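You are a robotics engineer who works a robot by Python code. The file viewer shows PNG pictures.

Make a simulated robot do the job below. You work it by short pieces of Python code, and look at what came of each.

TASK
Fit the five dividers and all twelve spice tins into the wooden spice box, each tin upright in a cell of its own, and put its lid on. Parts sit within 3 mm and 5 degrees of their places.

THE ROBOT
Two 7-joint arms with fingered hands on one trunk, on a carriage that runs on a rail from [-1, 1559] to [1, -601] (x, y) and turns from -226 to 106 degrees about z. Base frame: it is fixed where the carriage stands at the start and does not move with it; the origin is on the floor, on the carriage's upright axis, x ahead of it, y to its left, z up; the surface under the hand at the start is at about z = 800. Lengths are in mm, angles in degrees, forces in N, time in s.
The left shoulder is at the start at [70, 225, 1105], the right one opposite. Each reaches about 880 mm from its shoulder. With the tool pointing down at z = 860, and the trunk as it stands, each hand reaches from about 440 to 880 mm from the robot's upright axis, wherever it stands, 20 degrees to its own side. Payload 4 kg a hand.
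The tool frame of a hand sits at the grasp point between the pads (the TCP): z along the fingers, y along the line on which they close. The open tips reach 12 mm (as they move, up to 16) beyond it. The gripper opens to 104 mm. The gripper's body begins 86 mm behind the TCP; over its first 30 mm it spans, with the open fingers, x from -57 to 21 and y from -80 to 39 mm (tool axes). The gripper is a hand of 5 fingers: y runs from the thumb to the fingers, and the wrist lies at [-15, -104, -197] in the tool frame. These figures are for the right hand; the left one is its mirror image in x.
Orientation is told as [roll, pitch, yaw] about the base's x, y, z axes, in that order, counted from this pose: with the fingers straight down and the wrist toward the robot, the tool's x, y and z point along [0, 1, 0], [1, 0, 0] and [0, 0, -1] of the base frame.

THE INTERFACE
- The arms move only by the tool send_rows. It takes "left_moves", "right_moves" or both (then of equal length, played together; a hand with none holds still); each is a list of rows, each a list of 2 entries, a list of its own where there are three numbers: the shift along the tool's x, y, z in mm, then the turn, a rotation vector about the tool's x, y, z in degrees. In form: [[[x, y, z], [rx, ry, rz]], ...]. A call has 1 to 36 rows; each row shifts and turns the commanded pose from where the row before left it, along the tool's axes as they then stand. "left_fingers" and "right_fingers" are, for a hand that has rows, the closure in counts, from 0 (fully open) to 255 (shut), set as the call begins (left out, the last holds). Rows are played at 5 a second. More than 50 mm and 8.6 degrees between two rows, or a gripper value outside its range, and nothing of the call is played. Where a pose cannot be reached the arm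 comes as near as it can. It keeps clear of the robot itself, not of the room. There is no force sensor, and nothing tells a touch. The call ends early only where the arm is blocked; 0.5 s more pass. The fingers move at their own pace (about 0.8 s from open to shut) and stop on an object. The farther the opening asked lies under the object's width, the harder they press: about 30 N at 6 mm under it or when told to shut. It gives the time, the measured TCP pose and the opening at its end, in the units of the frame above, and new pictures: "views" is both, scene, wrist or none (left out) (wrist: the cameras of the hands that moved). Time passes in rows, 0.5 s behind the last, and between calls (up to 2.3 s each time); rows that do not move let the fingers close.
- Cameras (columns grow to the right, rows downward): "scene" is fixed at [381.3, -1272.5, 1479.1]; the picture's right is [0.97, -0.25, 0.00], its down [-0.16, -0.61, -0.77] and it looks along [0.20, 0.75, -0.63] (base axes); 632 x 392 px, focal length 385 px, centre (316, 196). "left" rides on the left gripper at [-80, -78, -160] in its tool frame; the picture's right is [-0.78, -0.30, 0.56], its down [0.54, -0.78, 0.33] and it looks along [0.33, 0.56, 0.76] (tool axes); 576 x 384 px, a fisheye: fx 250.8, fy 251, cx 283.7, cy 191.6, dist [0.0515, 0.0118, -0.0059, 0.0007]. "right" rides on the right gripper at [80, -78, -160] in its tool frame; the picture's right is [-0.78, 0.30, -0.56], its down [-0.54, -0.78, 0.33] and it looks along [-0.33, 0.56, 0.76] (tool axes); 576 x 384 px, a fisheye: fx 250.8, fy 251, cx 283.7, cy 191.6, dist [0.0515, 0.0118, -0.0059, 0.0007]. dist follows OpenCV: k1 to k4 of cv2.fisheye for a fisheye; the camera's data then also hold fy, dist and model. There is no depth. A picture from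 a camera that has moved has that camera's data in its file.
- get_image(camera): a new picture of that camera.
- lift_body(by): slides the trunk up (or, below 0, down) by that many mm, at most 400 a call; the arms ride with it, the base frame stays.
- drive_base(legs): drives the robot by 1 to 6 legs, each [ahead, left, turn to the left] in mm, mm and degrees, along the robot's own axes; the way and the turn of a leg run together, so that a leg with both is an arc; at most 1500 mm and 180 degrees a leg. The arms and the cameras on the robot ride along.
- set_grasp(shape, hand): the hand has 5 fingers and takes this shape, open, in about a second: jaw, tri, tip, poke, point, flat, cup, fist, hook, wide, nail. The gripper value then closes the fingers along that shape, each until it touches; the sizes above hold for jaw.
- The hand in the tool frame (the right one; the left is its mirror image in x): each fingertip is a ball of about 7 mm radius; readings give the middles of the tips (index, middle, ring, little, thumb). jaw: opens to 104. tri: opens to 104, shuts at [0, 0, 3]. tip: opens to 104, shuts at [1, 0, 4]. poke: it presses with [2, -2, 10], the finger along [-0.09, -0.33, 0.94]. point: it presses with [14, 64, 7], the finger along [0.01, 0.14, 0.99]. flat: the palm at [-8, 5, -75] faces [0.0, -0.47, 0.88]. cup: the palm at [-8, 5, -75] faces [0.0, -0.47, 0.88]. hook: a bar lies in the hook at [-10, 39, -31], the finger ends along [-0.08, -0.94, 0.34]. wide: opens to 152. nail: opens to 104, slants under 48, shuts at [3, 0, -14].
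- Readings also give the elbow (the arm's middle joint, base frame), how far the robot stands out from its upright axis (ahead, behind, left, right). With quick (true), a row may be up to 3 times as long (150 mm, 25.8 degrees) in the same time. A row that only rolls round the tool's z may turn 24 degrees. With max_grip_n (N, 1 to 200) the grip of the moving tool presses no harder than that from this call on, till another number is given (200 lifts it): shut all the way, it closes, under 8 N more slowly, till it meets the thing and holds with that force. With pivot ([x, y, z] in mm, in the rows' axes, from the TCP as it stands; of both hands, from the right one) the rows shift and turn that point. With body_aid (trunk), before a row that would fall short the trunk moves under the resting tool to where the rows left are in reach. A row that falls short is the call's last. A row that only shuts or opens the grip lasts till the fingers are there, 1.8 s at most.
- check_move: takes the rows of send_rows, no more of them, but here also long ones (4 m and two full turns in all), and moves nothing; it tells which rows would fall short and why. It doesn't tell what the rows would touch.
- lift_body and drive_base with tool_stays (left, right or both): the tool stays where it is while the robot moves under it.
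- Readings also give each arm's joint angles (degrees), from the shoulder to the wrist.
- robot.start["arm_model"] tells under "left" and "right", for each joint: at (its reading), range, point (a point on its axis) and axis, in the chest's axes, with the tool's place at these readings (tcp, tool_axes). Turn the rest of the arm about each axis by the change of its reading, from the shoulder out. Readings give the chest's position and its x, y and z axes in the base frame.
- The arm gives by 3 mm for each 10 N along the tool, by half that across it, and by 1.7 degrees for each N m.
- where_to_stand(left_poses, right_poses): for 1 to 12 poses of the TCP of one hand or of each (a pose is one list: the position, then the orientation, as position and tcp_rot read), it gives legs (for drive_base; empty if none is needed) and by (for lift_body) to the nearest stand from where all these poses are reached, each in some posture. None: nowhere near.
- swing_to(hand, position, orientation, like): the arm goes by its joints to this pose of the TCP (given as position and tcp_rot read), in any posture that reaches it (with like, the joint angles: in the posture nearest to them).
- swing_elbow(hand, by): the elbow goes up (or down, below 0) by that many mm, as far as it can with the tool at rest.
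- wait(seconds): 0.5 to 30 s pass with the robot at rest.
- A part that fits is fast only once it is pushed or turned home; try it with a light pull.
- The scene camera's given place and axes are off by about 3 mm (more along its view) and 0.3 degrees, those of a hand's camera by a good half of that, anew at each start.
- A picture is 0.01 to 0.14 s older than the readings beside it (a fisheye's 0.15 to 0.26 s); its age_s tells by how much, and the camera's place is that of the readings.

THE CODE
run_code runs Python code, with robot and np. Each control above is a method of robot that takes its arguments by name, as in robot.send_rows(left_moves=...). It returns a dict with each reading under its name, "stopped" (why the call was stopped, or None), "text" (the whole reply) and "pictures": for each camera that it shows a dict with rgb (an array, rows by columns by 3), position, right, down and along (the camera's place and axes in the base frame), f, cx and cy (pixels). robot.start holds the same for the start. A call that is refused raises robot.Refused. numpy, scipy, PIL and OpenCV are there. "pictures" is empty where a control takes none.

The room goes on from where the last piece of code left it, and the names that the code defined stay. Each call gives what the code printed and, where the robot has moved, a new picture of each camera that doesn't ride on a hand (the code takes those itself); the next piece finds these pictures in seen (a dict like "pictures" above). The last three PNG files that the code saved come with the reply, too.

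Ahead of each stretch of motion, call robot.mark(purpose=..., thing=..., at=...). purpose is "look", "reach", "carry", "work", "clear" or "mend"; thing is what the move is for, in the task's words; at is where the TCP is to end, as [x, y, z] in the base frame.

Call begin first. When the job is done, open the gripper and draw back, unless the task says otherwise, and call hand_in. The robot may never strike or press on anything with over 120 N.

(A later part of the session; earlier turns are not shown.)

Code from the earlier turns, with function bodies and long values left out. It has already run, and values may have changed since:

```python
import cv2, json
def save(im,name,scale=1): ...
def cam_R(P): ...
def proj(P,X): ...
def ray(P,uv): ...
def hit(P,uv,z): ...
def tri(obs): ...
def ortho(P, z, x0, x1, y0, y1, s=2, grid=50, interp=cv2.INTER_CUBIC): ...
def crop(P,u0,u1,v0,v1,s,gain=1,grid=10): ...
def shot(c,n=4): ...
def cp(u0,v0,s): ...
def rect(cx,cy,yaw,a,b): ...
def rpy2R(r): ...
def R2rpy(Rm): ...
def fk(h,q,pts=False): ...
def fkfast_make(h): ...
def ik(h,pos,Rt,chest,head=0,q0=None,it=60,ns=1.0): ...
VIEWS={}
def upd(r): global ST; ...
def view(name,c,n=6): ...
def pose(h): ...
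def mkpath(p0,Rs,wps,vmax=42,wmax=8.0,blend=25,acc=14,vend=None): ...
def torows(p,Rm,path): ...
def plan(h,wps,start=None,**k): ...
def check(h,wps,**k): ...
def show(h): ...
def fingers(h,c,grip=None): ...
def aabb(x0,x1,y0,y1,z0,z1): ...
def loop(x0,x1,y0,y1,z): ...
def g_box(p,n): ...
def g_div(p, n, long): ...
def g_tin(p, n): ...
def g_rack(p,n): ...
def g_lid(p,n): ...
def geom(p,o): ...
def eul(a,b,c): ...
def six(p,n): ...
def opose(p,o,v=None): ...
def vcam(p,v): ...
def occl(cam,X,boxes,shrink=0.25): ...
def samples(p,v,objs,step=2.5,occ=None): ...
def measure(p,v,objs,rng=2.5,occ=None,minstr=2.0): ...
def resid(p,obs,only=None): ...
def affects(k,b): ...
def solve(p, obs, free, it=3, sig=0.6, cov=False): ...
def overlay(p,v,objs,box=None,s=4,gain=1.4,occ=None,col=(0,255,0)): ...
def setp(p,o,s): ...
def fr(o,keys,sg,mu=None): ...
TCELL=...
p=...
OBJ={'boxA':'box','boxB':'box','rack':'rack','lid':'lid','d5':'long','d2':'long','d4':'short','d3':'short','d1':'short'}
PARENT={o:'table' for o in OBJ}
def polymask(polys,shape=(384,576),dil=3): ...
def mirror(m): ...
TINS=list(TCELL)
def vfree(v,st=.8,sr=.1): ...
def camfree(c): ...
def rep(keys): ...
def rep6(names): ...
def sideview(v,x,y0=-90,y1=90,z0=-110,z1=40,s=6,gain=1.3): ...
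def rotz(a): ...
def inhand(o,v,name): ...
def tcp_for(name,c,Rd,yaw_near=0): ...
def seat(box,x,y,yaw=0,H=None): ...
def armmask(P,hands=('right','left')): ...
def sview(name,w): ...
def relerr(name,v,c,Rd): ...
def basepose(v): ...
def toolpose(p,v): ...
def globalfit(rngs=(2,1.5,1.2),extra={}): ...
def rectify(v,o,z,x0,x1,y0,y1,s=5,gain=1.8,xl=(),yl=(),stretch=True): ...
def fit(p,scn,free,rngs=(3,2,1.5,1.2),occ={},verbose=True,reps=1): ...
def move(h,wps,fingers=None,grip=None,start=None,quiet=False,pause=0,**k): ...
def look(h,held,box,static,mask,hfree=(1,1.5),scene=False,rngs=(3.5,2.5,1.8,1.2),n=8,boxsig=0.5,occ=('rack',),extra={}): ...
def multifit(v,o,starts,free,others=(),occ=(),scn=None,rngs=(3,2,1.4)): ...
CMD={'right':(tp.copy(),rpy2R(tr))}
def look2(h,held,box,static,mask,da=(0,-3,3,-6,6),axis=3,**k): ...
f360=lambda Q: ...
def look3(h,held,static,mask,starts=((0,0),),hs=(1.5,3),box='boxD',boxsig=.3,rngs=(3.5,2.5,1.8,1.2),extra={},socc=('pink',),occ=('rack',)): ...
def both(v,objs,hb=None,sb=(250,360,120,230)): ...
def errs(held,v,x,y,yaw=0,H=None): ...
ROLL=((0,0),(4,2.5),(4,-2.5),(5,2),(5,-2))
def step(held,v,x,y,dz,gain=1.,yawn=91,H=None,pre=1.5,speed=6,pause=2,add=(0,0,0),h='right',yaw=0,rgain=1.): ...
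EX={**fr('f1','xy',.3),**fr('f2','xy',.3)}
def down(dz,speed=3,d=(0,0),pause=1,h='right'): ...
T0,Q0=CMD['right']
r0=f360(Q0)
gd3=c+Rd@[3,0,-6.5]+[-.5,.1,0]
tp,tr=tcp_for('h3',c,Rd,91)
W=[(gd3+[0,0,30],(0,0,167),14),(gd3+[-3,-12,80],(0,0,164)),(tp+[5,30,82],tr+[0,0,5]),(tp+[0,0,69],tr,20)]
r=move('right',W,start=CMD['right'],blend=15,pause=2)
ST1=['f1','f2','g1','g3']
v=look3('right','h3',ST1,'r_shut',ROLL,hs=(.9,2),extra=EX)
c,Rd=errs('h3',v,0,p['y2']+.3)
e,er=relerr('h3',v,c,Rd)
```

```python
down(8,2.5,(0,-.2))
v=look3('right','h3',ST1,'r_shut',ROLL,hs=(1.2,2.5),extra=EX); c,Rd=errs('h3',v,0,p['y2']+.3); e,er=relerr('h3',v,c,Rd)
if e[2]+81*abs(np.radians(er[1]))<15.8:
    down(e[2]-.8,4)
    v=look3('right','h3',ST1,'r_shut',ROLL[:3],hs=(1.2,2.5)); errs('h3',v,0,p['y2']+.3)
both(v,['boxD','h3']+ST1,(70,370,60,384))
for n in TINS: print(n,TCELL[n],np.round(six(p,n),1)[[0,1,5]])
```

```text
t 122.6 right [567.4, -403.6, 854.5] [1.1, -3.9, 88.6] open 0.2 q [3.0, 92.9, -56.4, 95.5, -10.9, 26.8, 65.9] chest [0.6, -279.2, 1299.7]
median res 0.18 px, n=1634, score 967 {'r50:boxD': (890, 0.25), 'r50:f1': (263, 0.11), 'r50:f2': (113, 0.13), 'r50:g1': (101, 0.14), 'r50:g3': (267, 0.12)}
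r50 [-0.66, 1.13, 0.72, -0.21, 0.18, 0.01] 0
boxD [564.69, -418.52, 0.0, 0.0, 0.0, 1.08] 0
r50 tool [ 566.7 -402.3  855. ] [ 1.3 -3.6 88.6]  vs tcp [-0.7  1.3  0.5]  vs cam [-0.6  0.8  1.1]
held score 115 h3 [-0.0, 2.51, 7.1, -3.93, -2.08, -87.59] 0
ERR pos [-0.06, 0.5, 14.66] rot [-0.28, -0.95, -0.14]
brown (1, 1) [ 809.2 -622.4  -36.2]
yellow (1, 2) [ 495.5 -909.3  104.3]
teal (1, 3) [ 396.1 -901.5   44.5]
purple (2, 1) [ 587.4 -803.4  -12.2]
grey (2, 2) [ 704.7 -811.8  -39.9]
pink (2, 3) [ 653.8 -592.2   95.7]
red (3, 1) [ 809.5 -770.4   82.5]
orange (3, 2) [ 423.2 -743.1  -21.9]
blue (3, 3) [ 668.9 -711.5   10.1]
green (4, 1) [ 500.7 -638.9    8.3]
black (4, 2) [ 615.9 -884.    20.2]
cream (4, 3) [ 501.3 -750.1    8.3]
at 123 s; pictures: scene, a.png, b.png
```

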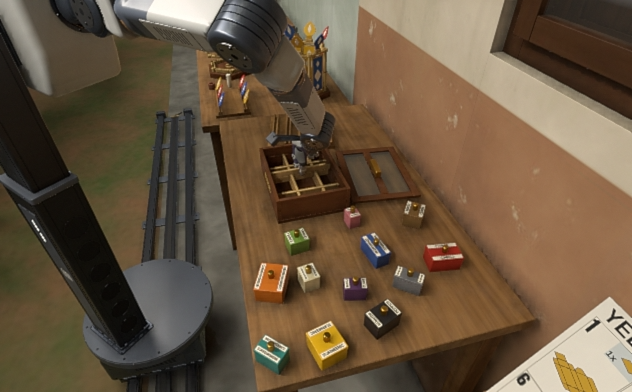

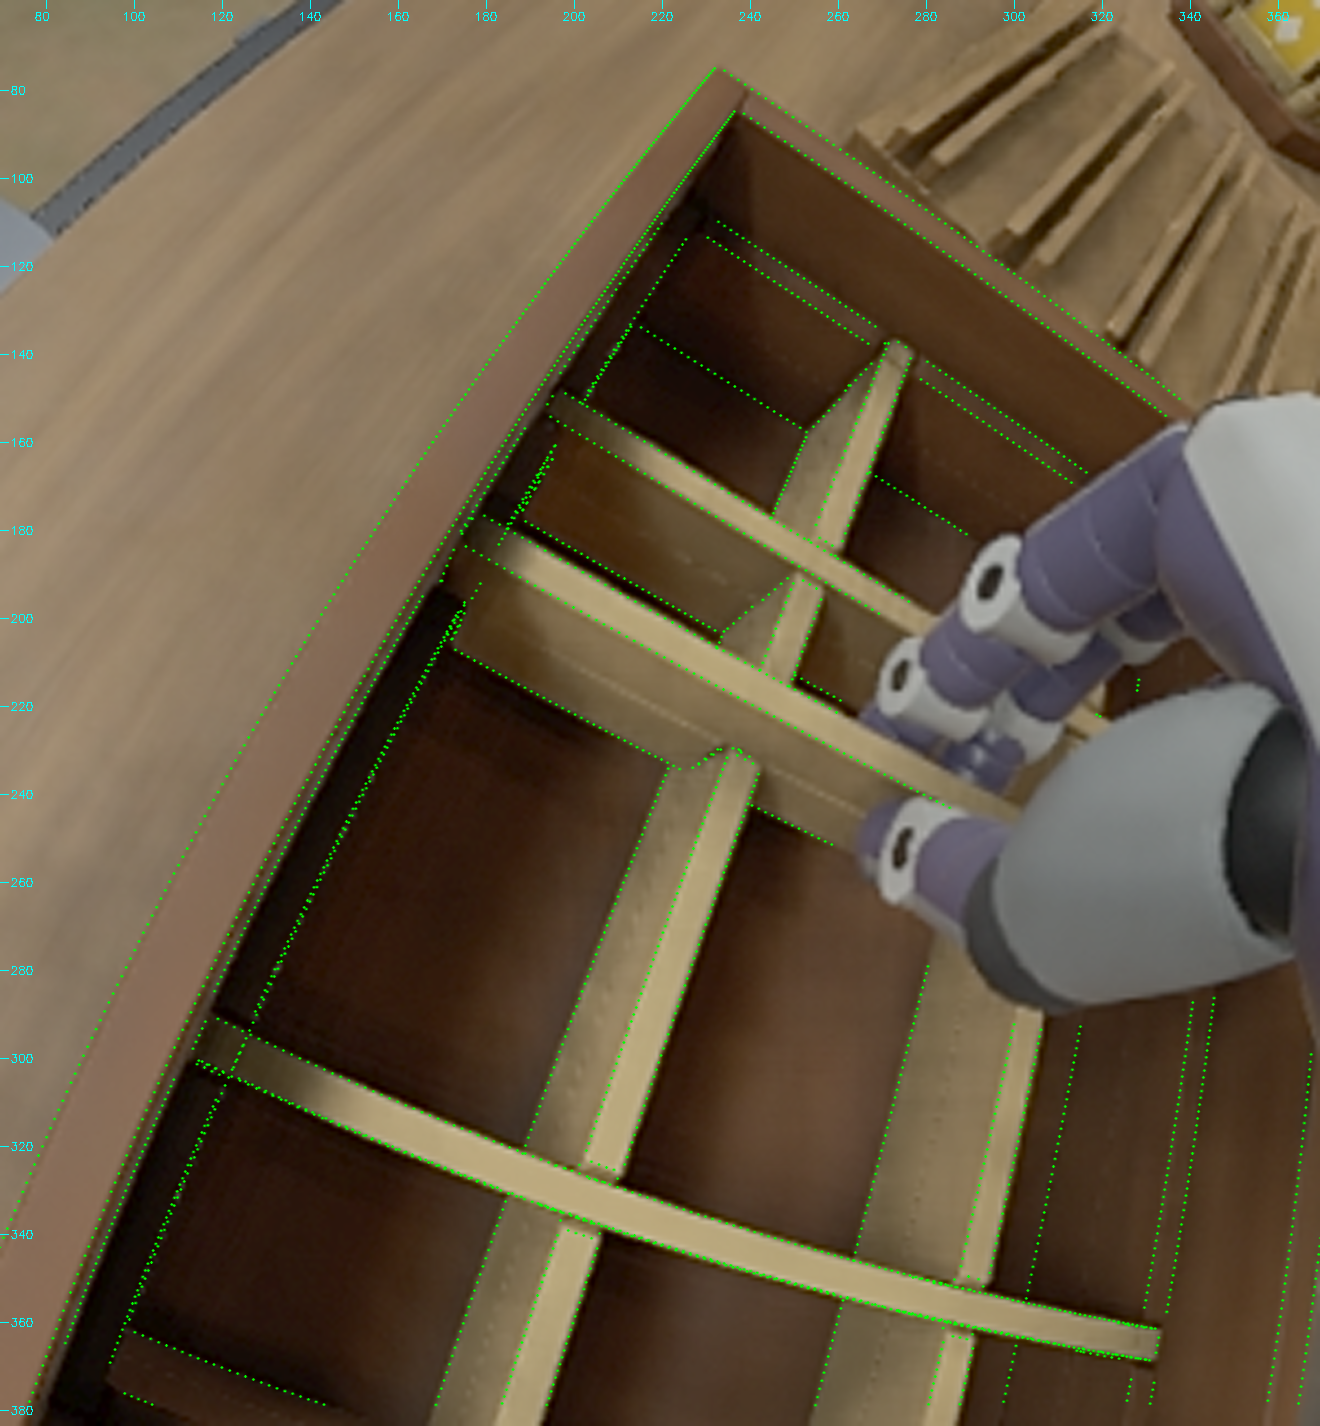

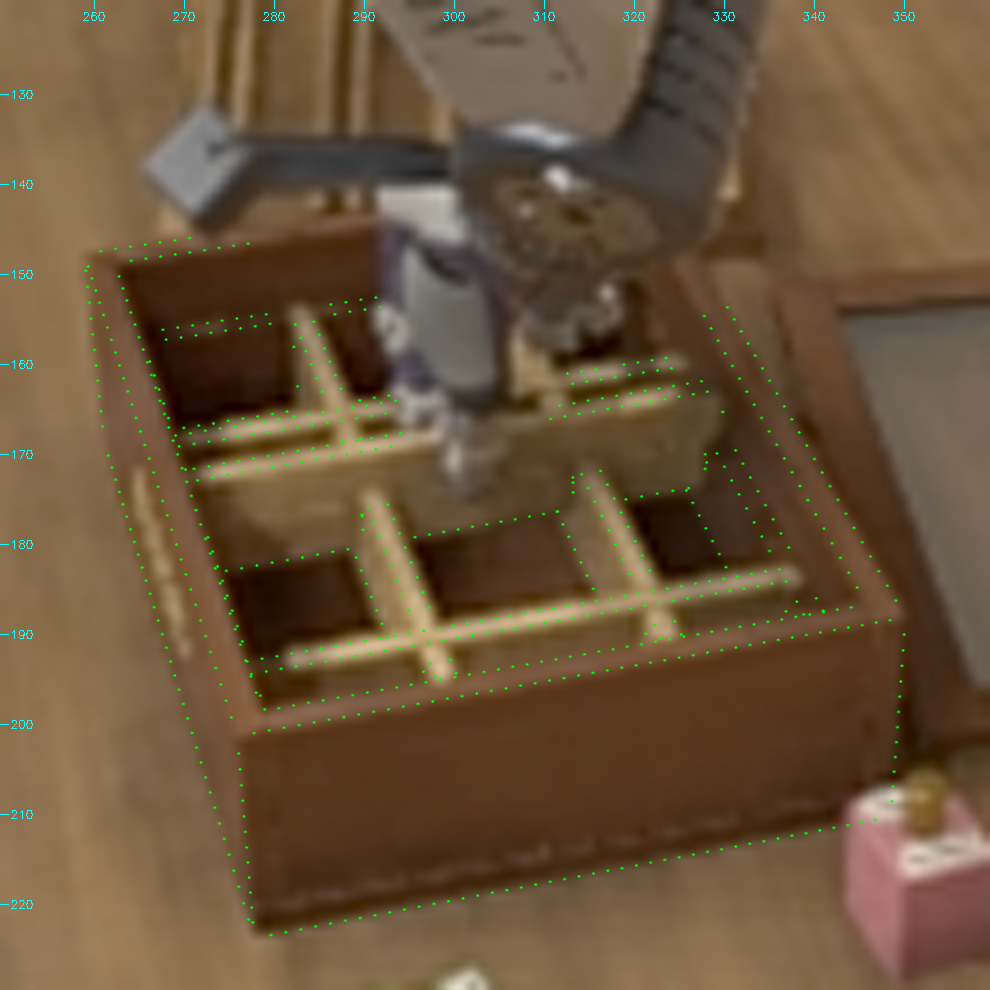

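```python
down(4,2,(-.4,-.2))
v=look3('right','h3',ST1,'r_shut',ROLL,hs=(1.2,2.5),extra=EX); c,Rd=errs('h3',v,0,p['y2']+.3); e,er=relerr('h3',v,c,Rd)
if e[2]+81*abs(np.radians(er[1]))<14:
    down(e[2]-.8,4,(.2,0))
    v=look3('right','h3',ST1,'r_shut',ROLL[:3],hs=(1.2,2.5)); errs('h3',v,0,p['y2']+.3)
both(v,['boxD','h3']+ST1,(70,370,60,384))
```

```text
t 123.7 right [565.4, -402.1, 850.0] [1.2, -3.9, 88.6] open 0.2 q [2.9, 92.3, -56.4, 95.0, -11.1, 26.8, 65.7] chest [0.6, -279.2, 1299.7]
median res 0.18 px, n=1655, score 1041 {'r51:boxD': (901, 0.28), 'r51:f1': (267, 0.1), 'r51:f2': (110, 0.15), 'r51:g1': (102, 0.16), 'r51:g3': (275, 0.11)}
r51 [0.65, -0.59, 0.1, -0.26, 0.14, -0.01] 0
boxD [564.66, -418.5, 0.0, 0.0, 0.0, 1.09] 0
r51 tool [ 566.3 -402.8  849.8] [ 1.3 -3.6 88.6]  vs tcp [ 0.9 -0.7 -0.2]  vs cam [ 0.2 -0.5  0.6]
held score 121 h3 [0.08, 2.46, 7.09, -3.91, -1.55, -87.39] 0
ERR pos [-0.39, 0.08, 9.48] rot [-0.25, -0.42, 0.11]
t 124.9 right [565.9, -402.8, 841.3] [1.2, -3.9, 88.6] open 0.2 q [2.7, 90.9, -56.5, 93.8, -11.5, 26.8, 65.3] chest [1.0, -278.7, 1300.6]
median res 0.22 px, n=1687, score 1017 {'r52:boxD': (905, 0.28), 'r52:f1': (276, 0.21), 'r52:f2': (110, 0.14), 'r52:g1': (105, 0.25), 'r52:g3': (291, 0.13)}
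r52 [-0.08, -0.09, -0.83, -0.34, 0.09, -0.01] 0
boxD [564.67, -418.5, 0.0, 0.0, 0.0, 1.1] 0
r52 tool [ 566.  -402.8  840.7] [ 1.3 -3.6 88.6]  vs tcp [ 0.1  0.  -0.6]  vs cam [-0.5 -0.3 -1.3]
held score 120 h3 [-0.25, 2.27, 7.87, -3.7, -1.18, -87.28] 0
ERR pos [-0.47, -0.34, 1.1] rot [-0.06, -0.1, 0.18]
at 125 s; pictures: scene, a.png, b.png
```

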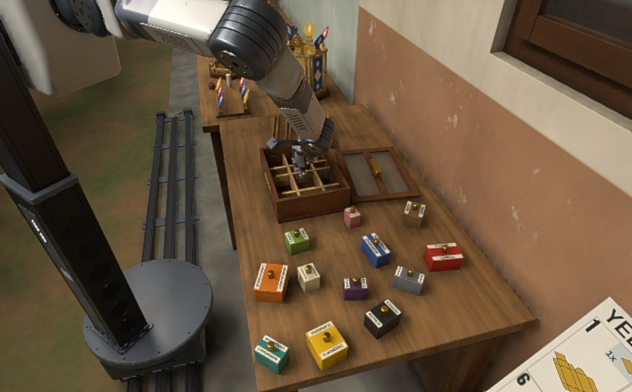

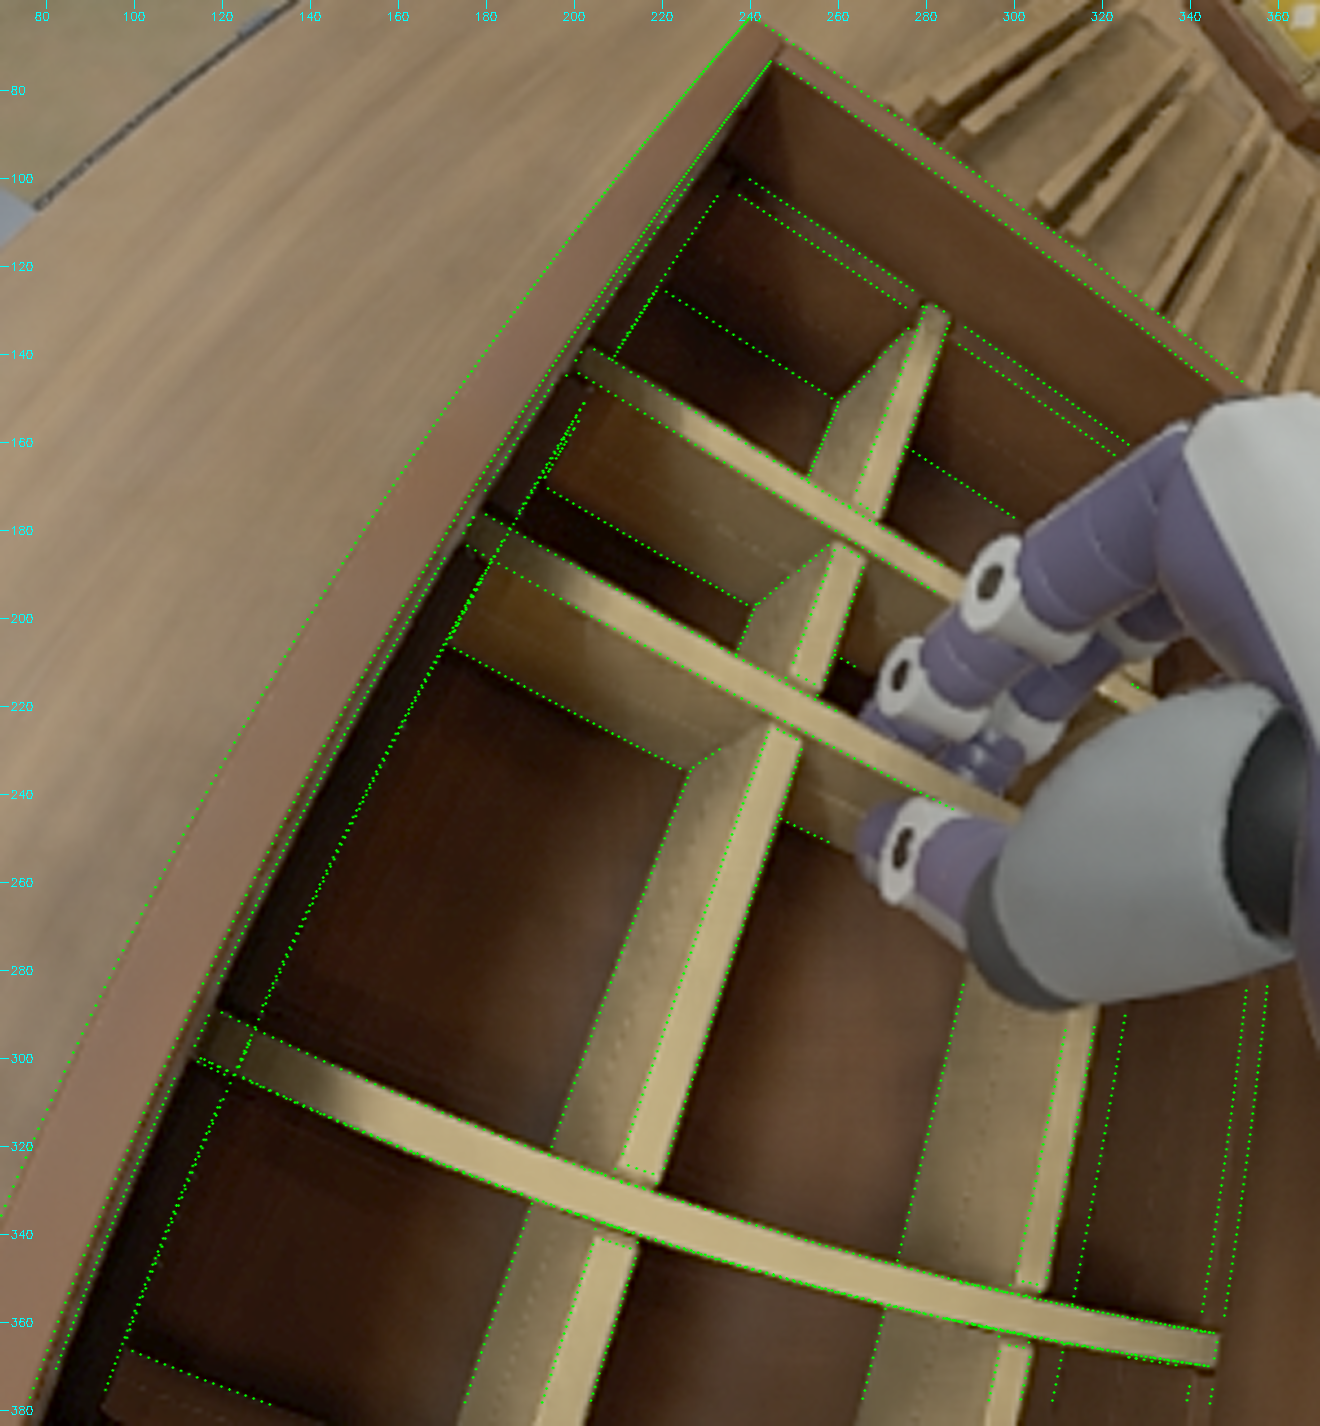

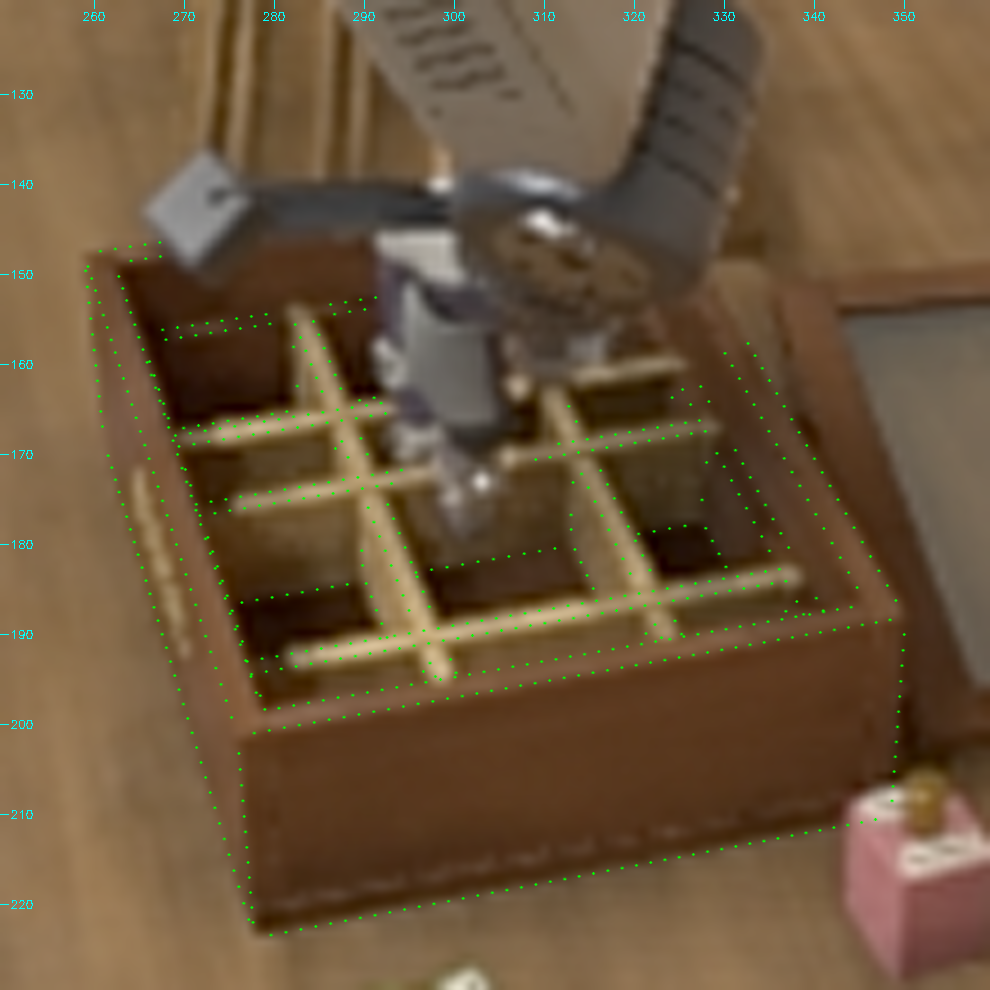

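```python
OBJ['g2']='short'; PARENT['g2']='boxD'; setp(p,'g2',[0,p['y2'],0,0,0,0])
robot.mark(purpose='clear',thing='third short divider',at=[565,-425,925])
r=fingers('right',229)
T0,Q0=CMD['right']; r0=f360(Q0)
r=move('right',[(T0+[0,-1,25],r0,14),((560,-425,930),(0,0,75))],start=CMD['right'],blend=10,pause=2)
GRID=['f1','f2','g1','g2','g3']; ex={}
for o in GRID: ex.update({**fr(o,'xyz',1),o+'.c':(0,.5),o+('.a' if o[0]=='f' else '.b'):(0,.7)})
v=look('right',None,'boxD',GRID,'r_15',extra=ex,scene=True,occ=['pink']); rep6(GRID)
save(overlay(p,v,['boxD']+GRID),'a.png')
def knobdraw(v,o,box,s=10,r=7.5,hh=18):
    C=vcam(p,v); T,Q=opose(p,o,v); im=overlay(p,v,[o],box,s,1.2); a=np.linspace(0,2*np.pi,48)
    for z in(0,hh):
        for u in proj(C,np.c_[r*np.cos(a),r*np.sin(a),np.full(48,z)]@Q.T+T): cv2.circle(im,(int((u[0]-box[0]+.5)*s),int((u[1]-box[2]+.5)*s)),1,(255,0,0),-1)
    return im
save(np.hstack([knobdraw('r17','green',(90,160,45,115),r=6.5),knobdraw('r17','pink',(25,95,170,240),r=6.5)]),'b.png')
```

```text
t 126.2 right [565.9, -403.0, 841.3] [1.2, -3.8, 88.6] open 11.4 q [2.7, 90.9, -56.5, 93.8, -11.6, 26.8, 65.4] chest [1.1, -279.1, 1300.6]
[[7.5, 11.7, 4.2], [-8.4, 12.1, 3.8], [-25.2, -7.3, -59.4], [-37.1, -7.5, -66.2], [-1.5, -13.8, 3.2]]
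t 127.9 right [559.0, -426.1, 931.1] [0.1, -0.8, 75.0] open 12.2 q [10.1, 109.3, -65.9, 111.0, 8.7, 16.3, 61.8] chest [1.1, -279.2, 1300.6]
median res 0.19 px, n=2144, score 1320 
r53 [0.11, 0.08, -0.5, -0.18, -0.16, -0.03] 0
boxD [564.43, -418.41, 0.0, 0.0, 0.0, 1.21] 0
r53 tool [ 559.2 -426.   930.1] [-0.1 -0.6 74.9]  vs tcp [ 0.2  0.1 -1. ]  vs cam [-0.1  0.   0.4]
f1 [-28.36, 0.33, 0.55, -0.02, 0.03, -0.06] 0
f2 [39.74, 0.1, 0.07, 0.01, -0.45, 0.02] 0
g1 [0.09, 53.68, 0.33, 0.0, -0.0, 0.03] 0
g2 [-0.24, 14.95, 0.25, 0.0, 0.01, 0.04] 0
g3 [-0.37, -64.85, 0.37, 0.0, -0.01, -0.15] 0
at 128 s; pictures: scene, a.png, b.png
```

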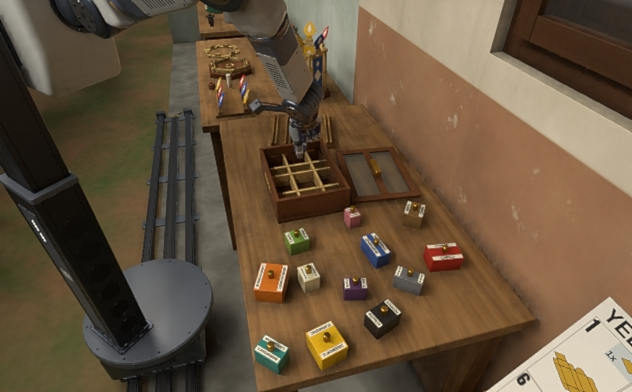

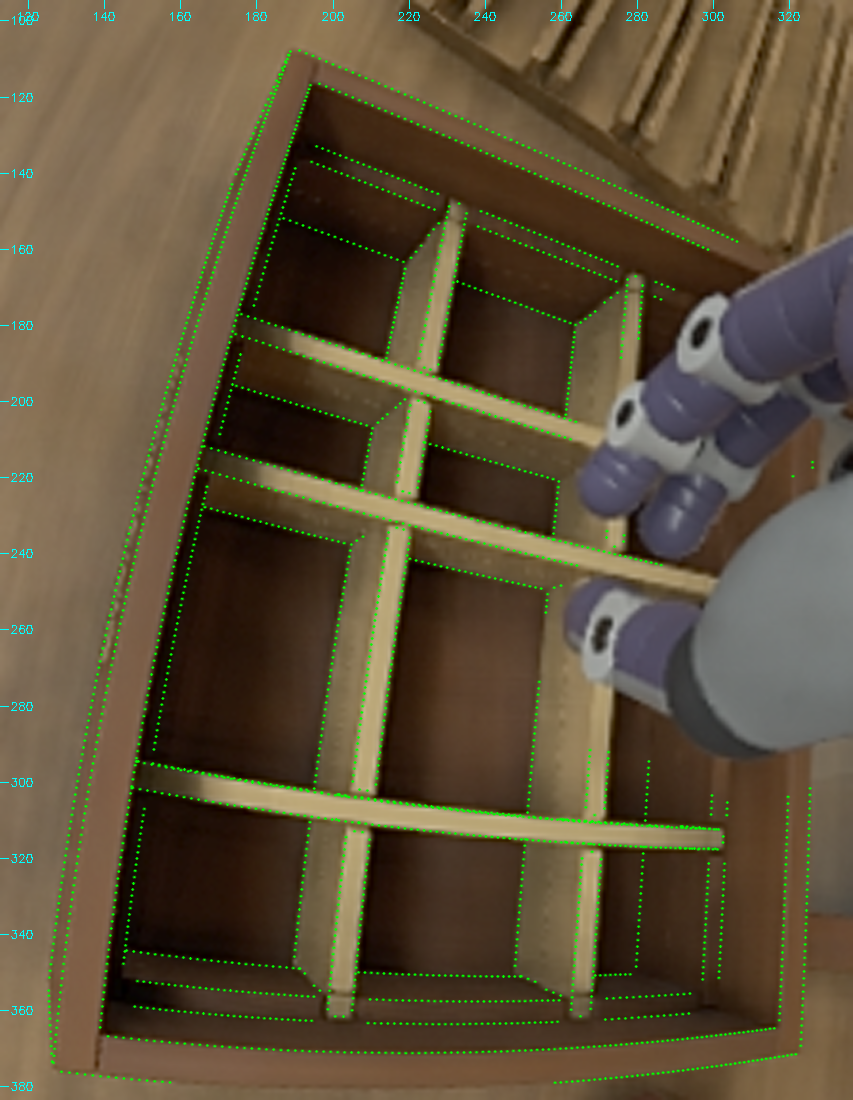

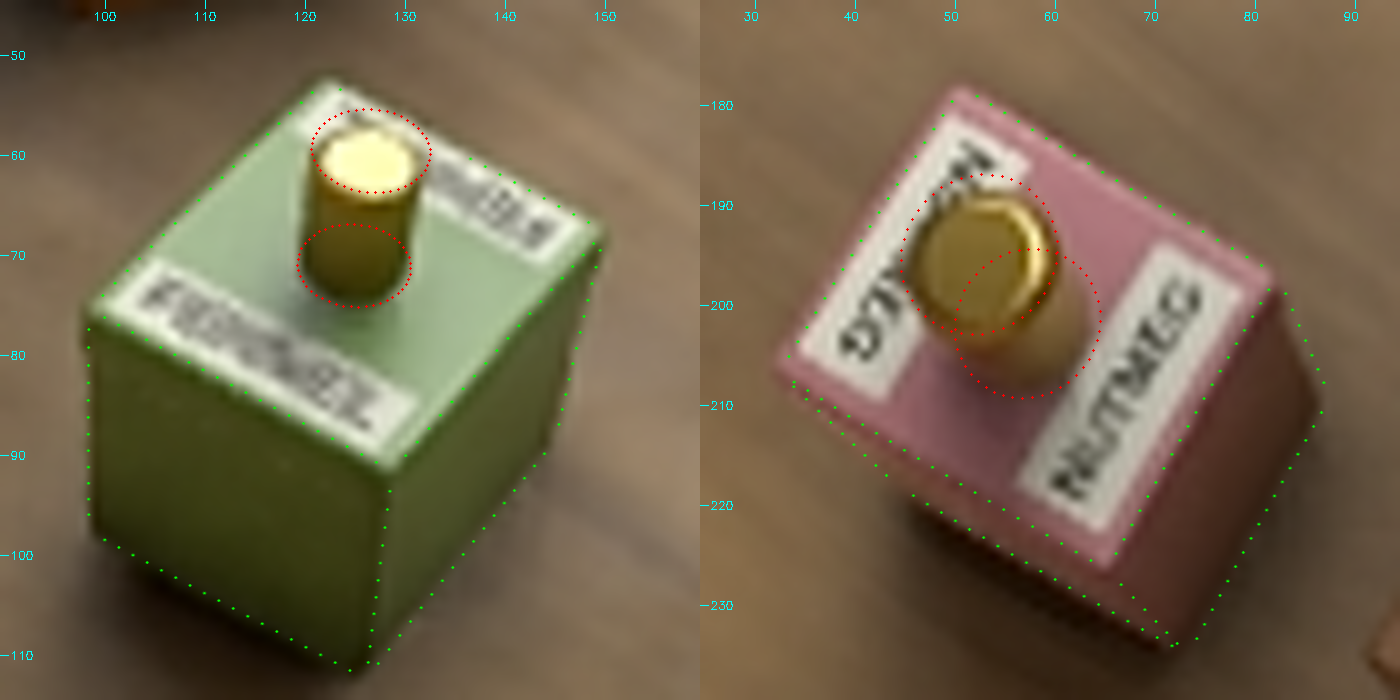

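```python
p['kr']=6.; p['kh']=16.5
a_=cp(285,135,13); b_=cp(50,30,3.8); T,Q=toolpose(p,'r23')
for n,s_,r_ in [('iDIP',(365,500),(862,692)),('iPIP',(340,418),(937,611)),('thumbIP',(505,440),(855,848))]:
    X,e=tri([(vcam(p,'s23'),a_(*s_)),(vcam(p,'r23'),b_(*r_))]); print(n,Q.T@(X-T),e)
C=vcam(p,'s23'); 
for n,s_,x in [('mDIP',(305,487),-2.5),('mPIP',(252,387),-2)]:
    d=Q.T@ray(C,a_(*s_)); o=Q.T@(C['position']-T); print(n,o+d*(x-o[0])/d[0])
Ps=VIEWS['s23']; save(sideview('s23',0,-70,70,-80,25,8),'a.png'); save(sideview('s5',-9,-70,70,-80,25,8),'b.png')
def cellc(n):
    c,r=TCELL[n]; ix=p['hx']-p['wt']-p['lt']; iy=p['hy']-p['wt']-p['lt']; t=p['th']/2
    xs=[(-ix,p['f1.x']-t),(p['f1.x']+t,p['f2.x']-t),(p['f2.x']+t,ix)][r-1]
    ys=[(p['g1.y']+t,iy),(p['g2.y']+t,p['g1.y']-t),(p['g3.y']+t,p['g2.y']-t),(-iy,p['g3.y']-t)][c-1]
    return np.mean(xs),np.mean(ys),xs[1]-xs[0]-p['tr%d'%r],ys[1]-ys[0]-p['tc%d'%c]
for n in TINS: print(n,np.round(cellc(n),1))
```

```text
iDIP [ 14.7  14.5 -11.1] [array([0.1, 0.2]), array([ 0.9, -0.3])]
iPIP [ 17.4  22.7 -34.7] [array([0. , 0.1]), array([ 0.2, -0.1])]
thumbIP [  8.6 -17.8 -18.2] [array([0.1, 0.1]), array([ 0.7, -0.2])]
mDIP [-2.5 22.7 -4.9]
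mPIP [ -2.   35.9 -32. ]
brown [-56.3  84.5   3.9   2.6]
yellow [ 5.7 84.5  3.3  2.6]
teal [62.  84.5  4.   2.6]
purple [-56.3  34.3   3.9   3.5]
grey [ 5.7 34.3  3.3  3.5]
pink [62.  34.3  4.   3.5]
red [-56.3 -25.    3.9   3. ]
orange [  5.7 -25.    3.3   3. ]
blue [ 62. -25.   4.   3.]
green [-56.3 -90.1   3.9   3.7]
black [  5.7 -90.1   3.3   3.7]
cream [ 62.  -90.1   4.    3.7]
at 128 s; pictures: a.png, b.png
```

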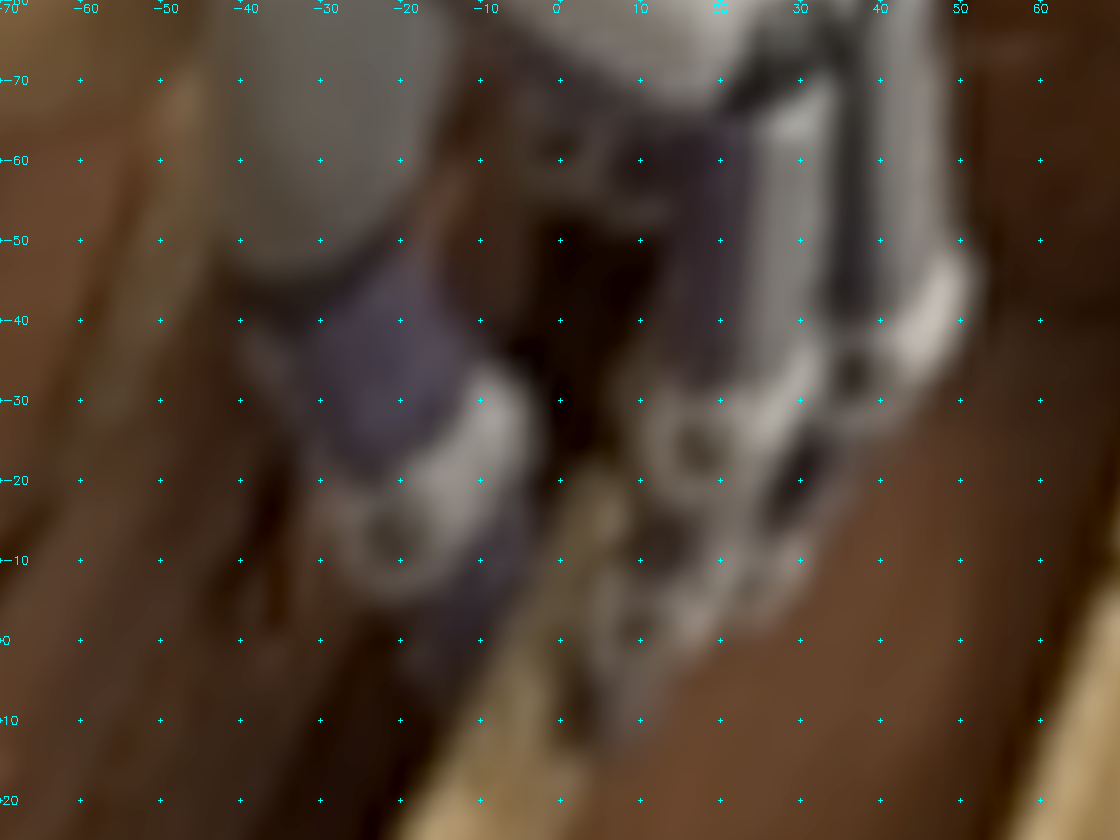

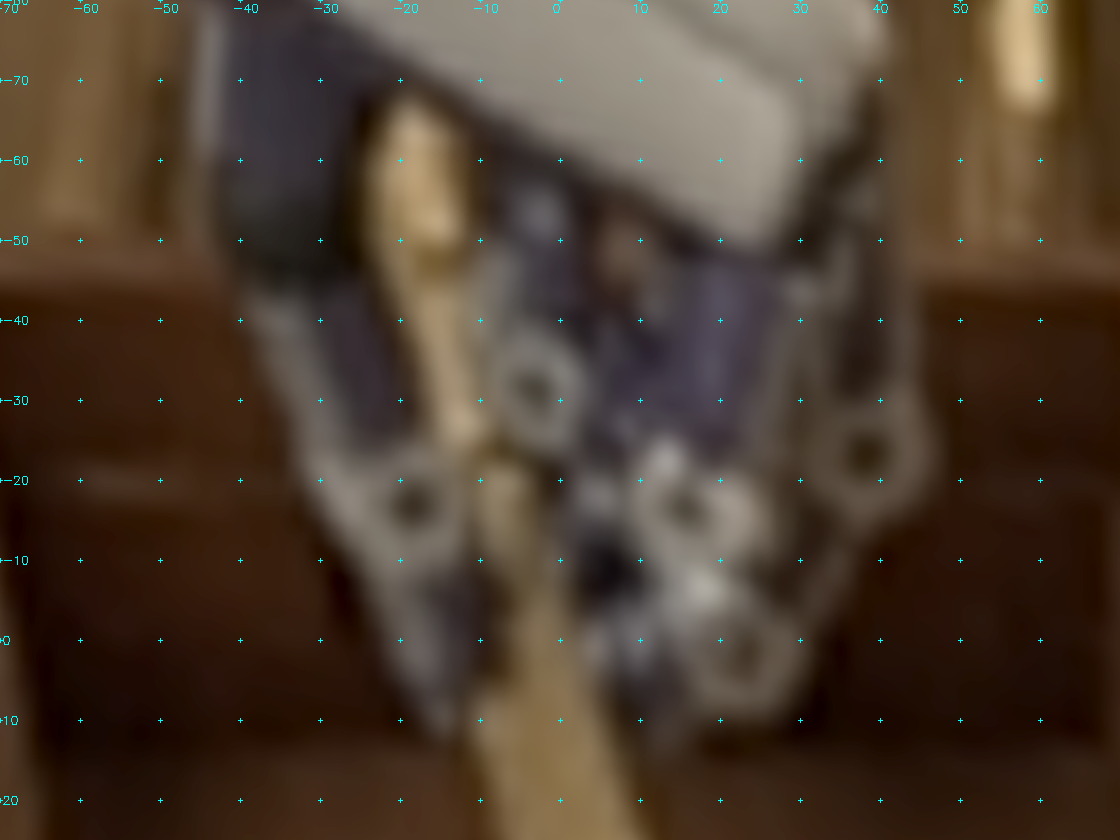

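```python
import inspect
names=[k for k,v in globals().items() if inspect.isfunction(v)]
print(names)
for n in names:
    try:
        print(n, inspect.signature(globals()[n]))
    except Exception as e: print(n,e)
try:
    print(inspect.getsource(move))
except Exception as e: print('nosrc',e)
print({k:(round(float(v),2) if np.isscalar(v) else v) for k,v in p.items()})
```

```text
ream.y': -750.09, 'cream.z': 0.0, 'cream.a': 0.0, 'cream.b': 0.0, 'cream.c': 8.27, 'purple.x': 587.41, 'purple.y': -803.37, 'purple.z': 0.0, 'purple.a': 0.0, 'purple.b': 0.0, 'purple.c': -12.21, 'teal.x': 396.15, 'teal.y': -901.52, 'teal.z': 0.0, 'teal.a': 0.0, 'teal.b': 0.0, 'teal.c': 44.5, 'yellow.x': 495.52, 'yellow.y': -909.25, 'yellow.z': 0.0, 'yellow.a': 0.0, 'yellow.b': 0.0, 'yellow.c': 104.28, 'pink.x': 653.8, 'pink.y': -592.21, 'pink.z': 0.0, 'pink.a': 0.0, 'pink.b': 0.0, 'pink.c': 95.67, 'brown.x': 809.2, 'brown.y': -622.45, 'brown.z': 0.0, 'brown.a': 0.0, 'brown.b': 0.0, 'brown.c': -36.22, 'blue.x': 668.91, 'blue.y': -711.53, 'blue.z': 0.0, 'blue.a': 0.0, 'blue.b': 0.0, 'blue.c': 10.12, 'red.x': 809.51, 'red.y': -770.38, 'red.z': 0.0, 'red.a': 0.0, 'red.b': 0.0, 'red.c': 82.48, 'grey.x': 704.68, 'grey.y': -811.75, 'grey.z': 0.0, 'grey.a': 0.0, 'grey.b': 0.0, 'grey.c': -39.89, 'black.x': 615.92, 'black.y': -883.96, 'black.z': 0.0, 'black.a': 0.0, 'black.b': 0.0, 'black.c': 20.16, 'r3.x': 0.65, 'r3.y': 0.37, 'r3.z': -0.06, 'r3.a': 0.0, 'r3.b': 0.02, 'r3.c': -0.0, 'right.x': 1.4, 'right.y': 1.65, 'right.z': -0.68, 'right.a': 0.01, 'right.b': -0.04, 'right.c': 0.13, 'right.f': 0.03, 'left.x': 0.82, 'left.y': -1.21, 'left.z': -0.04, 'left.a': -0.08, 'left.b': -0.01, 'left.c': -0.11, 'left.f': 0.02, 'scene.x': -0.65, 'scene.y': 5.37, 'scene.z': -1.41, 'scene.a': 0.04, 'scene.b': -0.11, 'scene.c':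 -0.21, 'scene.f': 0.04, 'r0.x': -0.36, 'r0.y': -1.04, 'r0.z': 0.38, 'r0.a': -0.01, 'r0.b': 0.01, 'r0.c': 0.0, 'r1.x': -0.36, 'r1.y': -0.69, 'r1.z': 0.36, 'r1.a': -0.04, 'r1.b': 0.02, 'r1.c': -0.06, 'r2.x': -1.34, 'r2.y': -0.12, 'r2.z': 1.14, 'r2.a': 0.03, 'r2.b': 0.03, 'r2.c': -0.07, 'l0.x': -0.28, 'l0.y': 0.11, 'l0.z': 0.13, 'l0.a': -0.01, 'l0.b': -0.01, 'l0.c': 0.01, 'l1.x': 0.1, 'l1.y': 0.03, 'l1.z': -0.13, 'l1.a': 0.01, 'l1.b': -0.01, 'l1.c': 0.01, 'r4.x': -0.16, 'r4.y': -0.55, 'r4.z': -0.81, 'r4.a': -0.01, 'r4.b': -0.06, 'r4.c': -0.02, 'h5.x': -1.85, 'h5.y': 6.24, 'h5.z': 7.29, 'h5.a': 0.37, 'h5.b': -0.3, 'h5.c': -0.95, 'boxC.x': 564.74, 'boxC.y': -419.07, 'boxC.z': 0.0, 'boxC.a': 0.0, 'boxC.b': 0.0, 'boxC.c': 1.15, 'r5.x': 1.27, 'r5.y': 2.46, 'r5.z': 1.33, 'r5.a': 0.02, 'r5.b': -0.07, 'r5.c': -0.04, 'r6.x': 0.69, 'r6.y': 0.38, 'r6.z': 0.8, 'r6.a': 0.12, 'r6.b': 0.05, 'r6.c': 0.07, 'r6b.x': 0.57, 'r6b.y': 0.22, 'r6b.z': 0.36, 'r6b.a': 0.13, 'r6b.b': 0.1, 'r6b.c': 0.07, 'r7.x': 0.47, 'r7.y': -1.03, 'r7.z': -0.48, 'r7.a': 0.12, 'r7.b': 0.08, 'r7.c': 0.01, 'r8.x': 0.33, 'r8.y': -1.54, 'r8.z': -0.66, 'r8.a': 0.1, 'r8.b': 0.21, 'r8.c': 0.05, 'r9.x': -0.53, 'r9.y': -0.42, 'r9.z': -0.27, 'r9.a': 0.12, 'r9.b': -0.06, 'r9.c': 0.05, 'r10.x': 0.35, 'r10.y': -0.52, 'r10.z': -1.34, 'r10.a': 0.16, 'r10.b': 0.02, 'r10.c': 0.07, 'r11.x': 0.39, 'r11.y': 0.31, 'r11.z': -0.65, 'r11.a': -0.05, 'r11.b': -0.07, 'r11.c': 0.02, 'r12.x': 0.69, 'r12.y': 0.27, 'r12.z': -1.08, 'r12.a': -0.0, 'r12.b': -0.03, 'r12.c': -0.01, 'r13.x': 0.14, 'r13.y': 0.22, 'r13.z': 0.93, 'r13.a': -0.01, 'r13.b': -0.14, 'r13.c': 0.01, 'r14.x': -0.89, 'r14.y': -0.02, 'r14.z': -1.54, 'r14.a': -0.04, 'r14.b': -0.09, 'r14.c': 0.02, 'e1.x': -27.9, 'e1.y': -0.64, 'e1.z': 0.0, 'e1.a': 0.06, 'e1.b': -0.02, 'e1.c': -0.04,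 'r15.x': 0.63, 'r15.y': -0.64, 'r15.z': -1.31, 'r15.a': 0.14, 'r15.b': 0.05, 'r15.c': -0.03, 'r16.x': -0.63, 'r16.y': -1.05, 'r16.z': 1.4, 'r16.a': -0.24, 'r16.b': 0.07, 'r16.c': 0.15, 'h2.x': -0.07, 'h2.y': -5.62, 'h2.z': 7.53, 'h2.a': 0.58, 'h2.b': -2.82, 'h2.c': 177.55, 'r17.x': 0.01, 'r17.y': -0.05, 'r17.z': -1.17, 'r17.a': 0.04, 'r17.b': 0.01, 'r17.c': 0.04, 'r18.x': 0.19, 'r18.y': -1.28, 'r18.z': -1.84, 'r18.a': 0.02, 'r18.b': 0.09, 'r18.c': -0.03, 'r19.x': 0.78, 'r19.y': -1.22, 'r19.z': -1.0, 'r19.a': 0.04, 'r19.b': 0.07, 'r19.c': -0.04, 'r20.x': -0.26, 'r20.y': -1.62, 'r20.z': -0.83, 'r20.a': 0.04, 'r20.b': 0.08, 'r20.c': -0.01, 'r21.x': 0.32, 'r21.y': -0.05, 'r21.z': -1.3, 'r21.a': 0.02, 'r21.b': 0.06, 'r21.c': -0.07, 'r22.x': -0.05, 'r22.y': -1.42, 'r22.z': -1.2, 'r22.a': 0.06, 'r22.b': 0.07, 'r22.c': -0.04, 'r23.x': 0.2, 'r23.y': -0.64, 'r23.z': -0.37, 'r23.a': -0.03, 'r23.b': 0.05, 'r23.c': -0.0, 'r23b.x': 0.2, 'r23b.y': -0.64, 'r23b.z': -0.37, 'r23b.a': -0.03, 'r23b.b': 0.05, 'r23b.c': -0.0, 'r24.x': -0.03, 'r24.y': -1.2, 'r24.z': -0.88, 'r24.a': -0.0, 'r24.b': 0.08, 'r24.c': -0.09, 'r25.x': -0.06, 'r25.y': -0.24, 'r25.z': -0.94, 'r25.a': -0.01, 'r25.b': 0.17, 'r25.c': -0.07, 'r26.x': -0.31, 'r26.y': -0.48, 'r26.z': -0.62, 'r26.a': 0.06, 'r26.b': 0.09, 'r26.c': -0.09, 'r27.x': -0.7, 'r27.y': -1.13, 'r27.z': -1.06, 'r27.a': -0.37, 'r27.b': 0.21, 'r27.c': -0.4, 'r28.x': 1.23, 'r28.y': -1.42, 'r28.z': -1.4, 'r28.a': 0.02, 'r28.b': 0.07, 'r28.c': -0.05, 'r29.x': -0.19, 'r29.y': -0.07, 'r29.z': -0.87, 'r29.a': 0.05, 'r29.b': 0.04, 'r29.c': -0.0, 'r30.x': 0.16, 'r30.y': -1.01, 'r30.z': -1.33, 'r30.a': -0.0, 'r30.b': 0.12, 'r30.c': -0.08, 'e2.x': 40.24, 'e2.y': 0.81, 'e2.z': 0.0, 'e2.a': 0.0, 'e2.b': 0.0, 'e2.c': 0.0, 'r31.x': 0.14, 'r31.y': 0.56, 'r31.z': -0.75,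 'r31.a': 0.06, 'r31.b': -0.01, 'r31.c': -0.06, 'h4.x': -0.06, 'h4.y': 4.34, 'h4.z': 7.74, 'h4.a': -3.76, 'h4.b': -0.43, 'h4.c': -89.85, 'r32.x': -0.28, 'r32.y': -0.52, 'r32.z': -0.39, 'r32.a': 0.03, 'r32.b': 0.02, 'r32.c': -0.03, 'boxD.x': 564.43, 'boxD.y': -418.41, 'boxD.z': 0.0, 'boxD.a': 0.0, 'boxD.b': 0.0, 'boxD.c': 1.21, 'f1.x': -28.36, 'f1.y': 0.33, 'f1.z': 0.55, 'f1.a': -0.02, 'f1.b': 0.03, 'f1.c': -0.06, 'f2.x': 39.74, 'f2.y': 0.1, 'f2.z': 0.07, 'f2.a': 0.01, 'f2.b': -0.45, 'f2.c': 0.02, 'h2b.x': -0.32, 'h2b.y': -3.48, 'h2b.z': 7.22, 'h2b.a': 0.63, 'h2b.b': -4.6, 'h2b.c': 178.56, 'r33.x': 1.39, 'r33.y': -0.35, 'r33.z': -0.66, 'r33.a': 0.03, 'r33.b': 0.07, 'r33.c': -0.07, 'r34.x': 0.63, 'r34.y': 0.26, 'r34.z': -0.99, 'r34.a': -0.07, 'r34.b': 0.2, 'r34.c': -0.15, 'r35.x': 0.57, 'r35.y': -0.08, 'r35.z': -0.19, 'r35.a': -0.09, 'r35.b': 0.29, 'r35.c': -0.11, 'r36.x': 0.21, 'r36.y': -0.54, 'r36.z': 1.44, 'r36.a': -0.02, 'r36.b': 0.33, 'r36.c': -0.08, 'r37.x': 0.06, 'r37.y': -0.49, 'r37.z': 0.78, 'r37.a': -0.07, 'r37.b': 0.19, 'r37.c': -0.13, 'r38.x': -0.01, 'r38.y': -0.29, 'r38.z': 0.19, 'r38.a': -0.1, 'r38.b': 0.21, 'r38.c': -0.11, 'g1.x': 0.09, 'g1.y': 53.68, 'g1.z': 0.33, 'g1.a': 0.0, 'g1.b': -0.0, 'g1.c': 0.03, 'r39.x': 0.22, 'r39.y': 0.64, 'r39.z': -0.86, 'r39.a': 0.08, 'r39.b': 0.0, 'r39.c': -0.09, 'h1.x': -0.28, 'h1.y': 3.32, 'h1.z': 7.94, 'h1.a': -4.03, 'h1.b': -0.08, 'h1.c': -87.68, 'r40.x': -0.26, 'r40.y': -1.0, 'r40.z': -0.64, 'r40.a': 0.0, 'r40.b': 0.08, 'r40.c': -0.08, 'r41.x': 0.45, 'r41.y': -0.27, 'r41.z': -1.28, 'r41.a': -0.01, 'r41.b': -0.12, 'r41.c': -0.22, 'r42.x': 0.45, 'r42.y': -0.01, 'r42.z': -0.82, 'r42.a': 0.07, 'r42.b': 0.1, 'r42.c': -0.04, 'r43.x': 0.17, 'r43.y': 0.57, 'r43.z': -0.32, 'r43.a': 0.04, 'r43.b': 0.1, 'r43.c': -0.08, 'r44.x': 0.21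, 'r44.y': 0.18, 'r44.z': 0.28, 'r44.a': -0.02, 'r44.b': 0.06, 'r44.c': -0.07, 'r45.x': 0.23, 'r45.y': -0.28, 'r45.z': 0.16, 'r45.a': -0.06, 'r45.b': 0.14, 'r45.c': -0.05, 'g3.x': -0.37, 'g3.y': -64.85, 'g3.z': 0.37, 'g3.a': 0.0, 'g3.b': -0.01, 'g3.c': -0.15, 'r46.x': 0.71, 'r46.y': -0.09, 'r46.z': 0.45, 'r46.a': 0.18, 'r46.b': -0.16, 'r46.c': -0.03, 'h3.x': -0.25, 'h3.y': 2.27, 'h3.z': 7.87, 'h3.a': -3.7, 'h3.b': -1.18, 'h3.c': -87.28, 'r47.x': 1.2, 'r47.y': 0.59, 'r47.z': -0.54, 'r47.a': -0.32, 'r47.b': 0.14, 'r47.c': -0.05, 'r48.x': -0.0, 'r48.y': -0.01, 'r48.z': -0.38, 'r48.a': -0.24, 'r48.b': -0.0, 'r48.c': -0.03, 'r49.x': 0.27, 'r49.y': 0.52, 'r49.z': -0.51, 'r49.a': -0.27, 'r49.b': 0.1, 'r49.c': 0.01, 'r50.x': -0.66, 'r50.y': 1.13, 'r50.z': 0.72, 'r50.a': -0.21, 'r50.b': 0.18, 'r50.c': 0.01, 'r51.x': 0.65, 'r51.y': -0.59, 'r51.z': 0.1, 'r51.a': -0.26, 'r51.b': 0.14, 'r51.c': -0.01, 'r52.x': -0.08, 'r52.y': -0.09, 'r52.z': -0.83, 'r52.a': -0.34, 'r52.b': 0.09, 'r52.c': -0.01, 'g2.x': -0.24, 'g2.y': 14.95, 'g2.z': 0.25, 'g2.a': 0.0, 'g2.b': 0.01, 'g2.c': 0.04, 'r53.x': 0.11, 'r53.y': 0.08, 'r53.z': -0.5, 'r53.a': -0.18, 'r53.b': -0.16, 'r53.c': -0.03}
at 128 s; pictures: none, as the robot has not moved
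```

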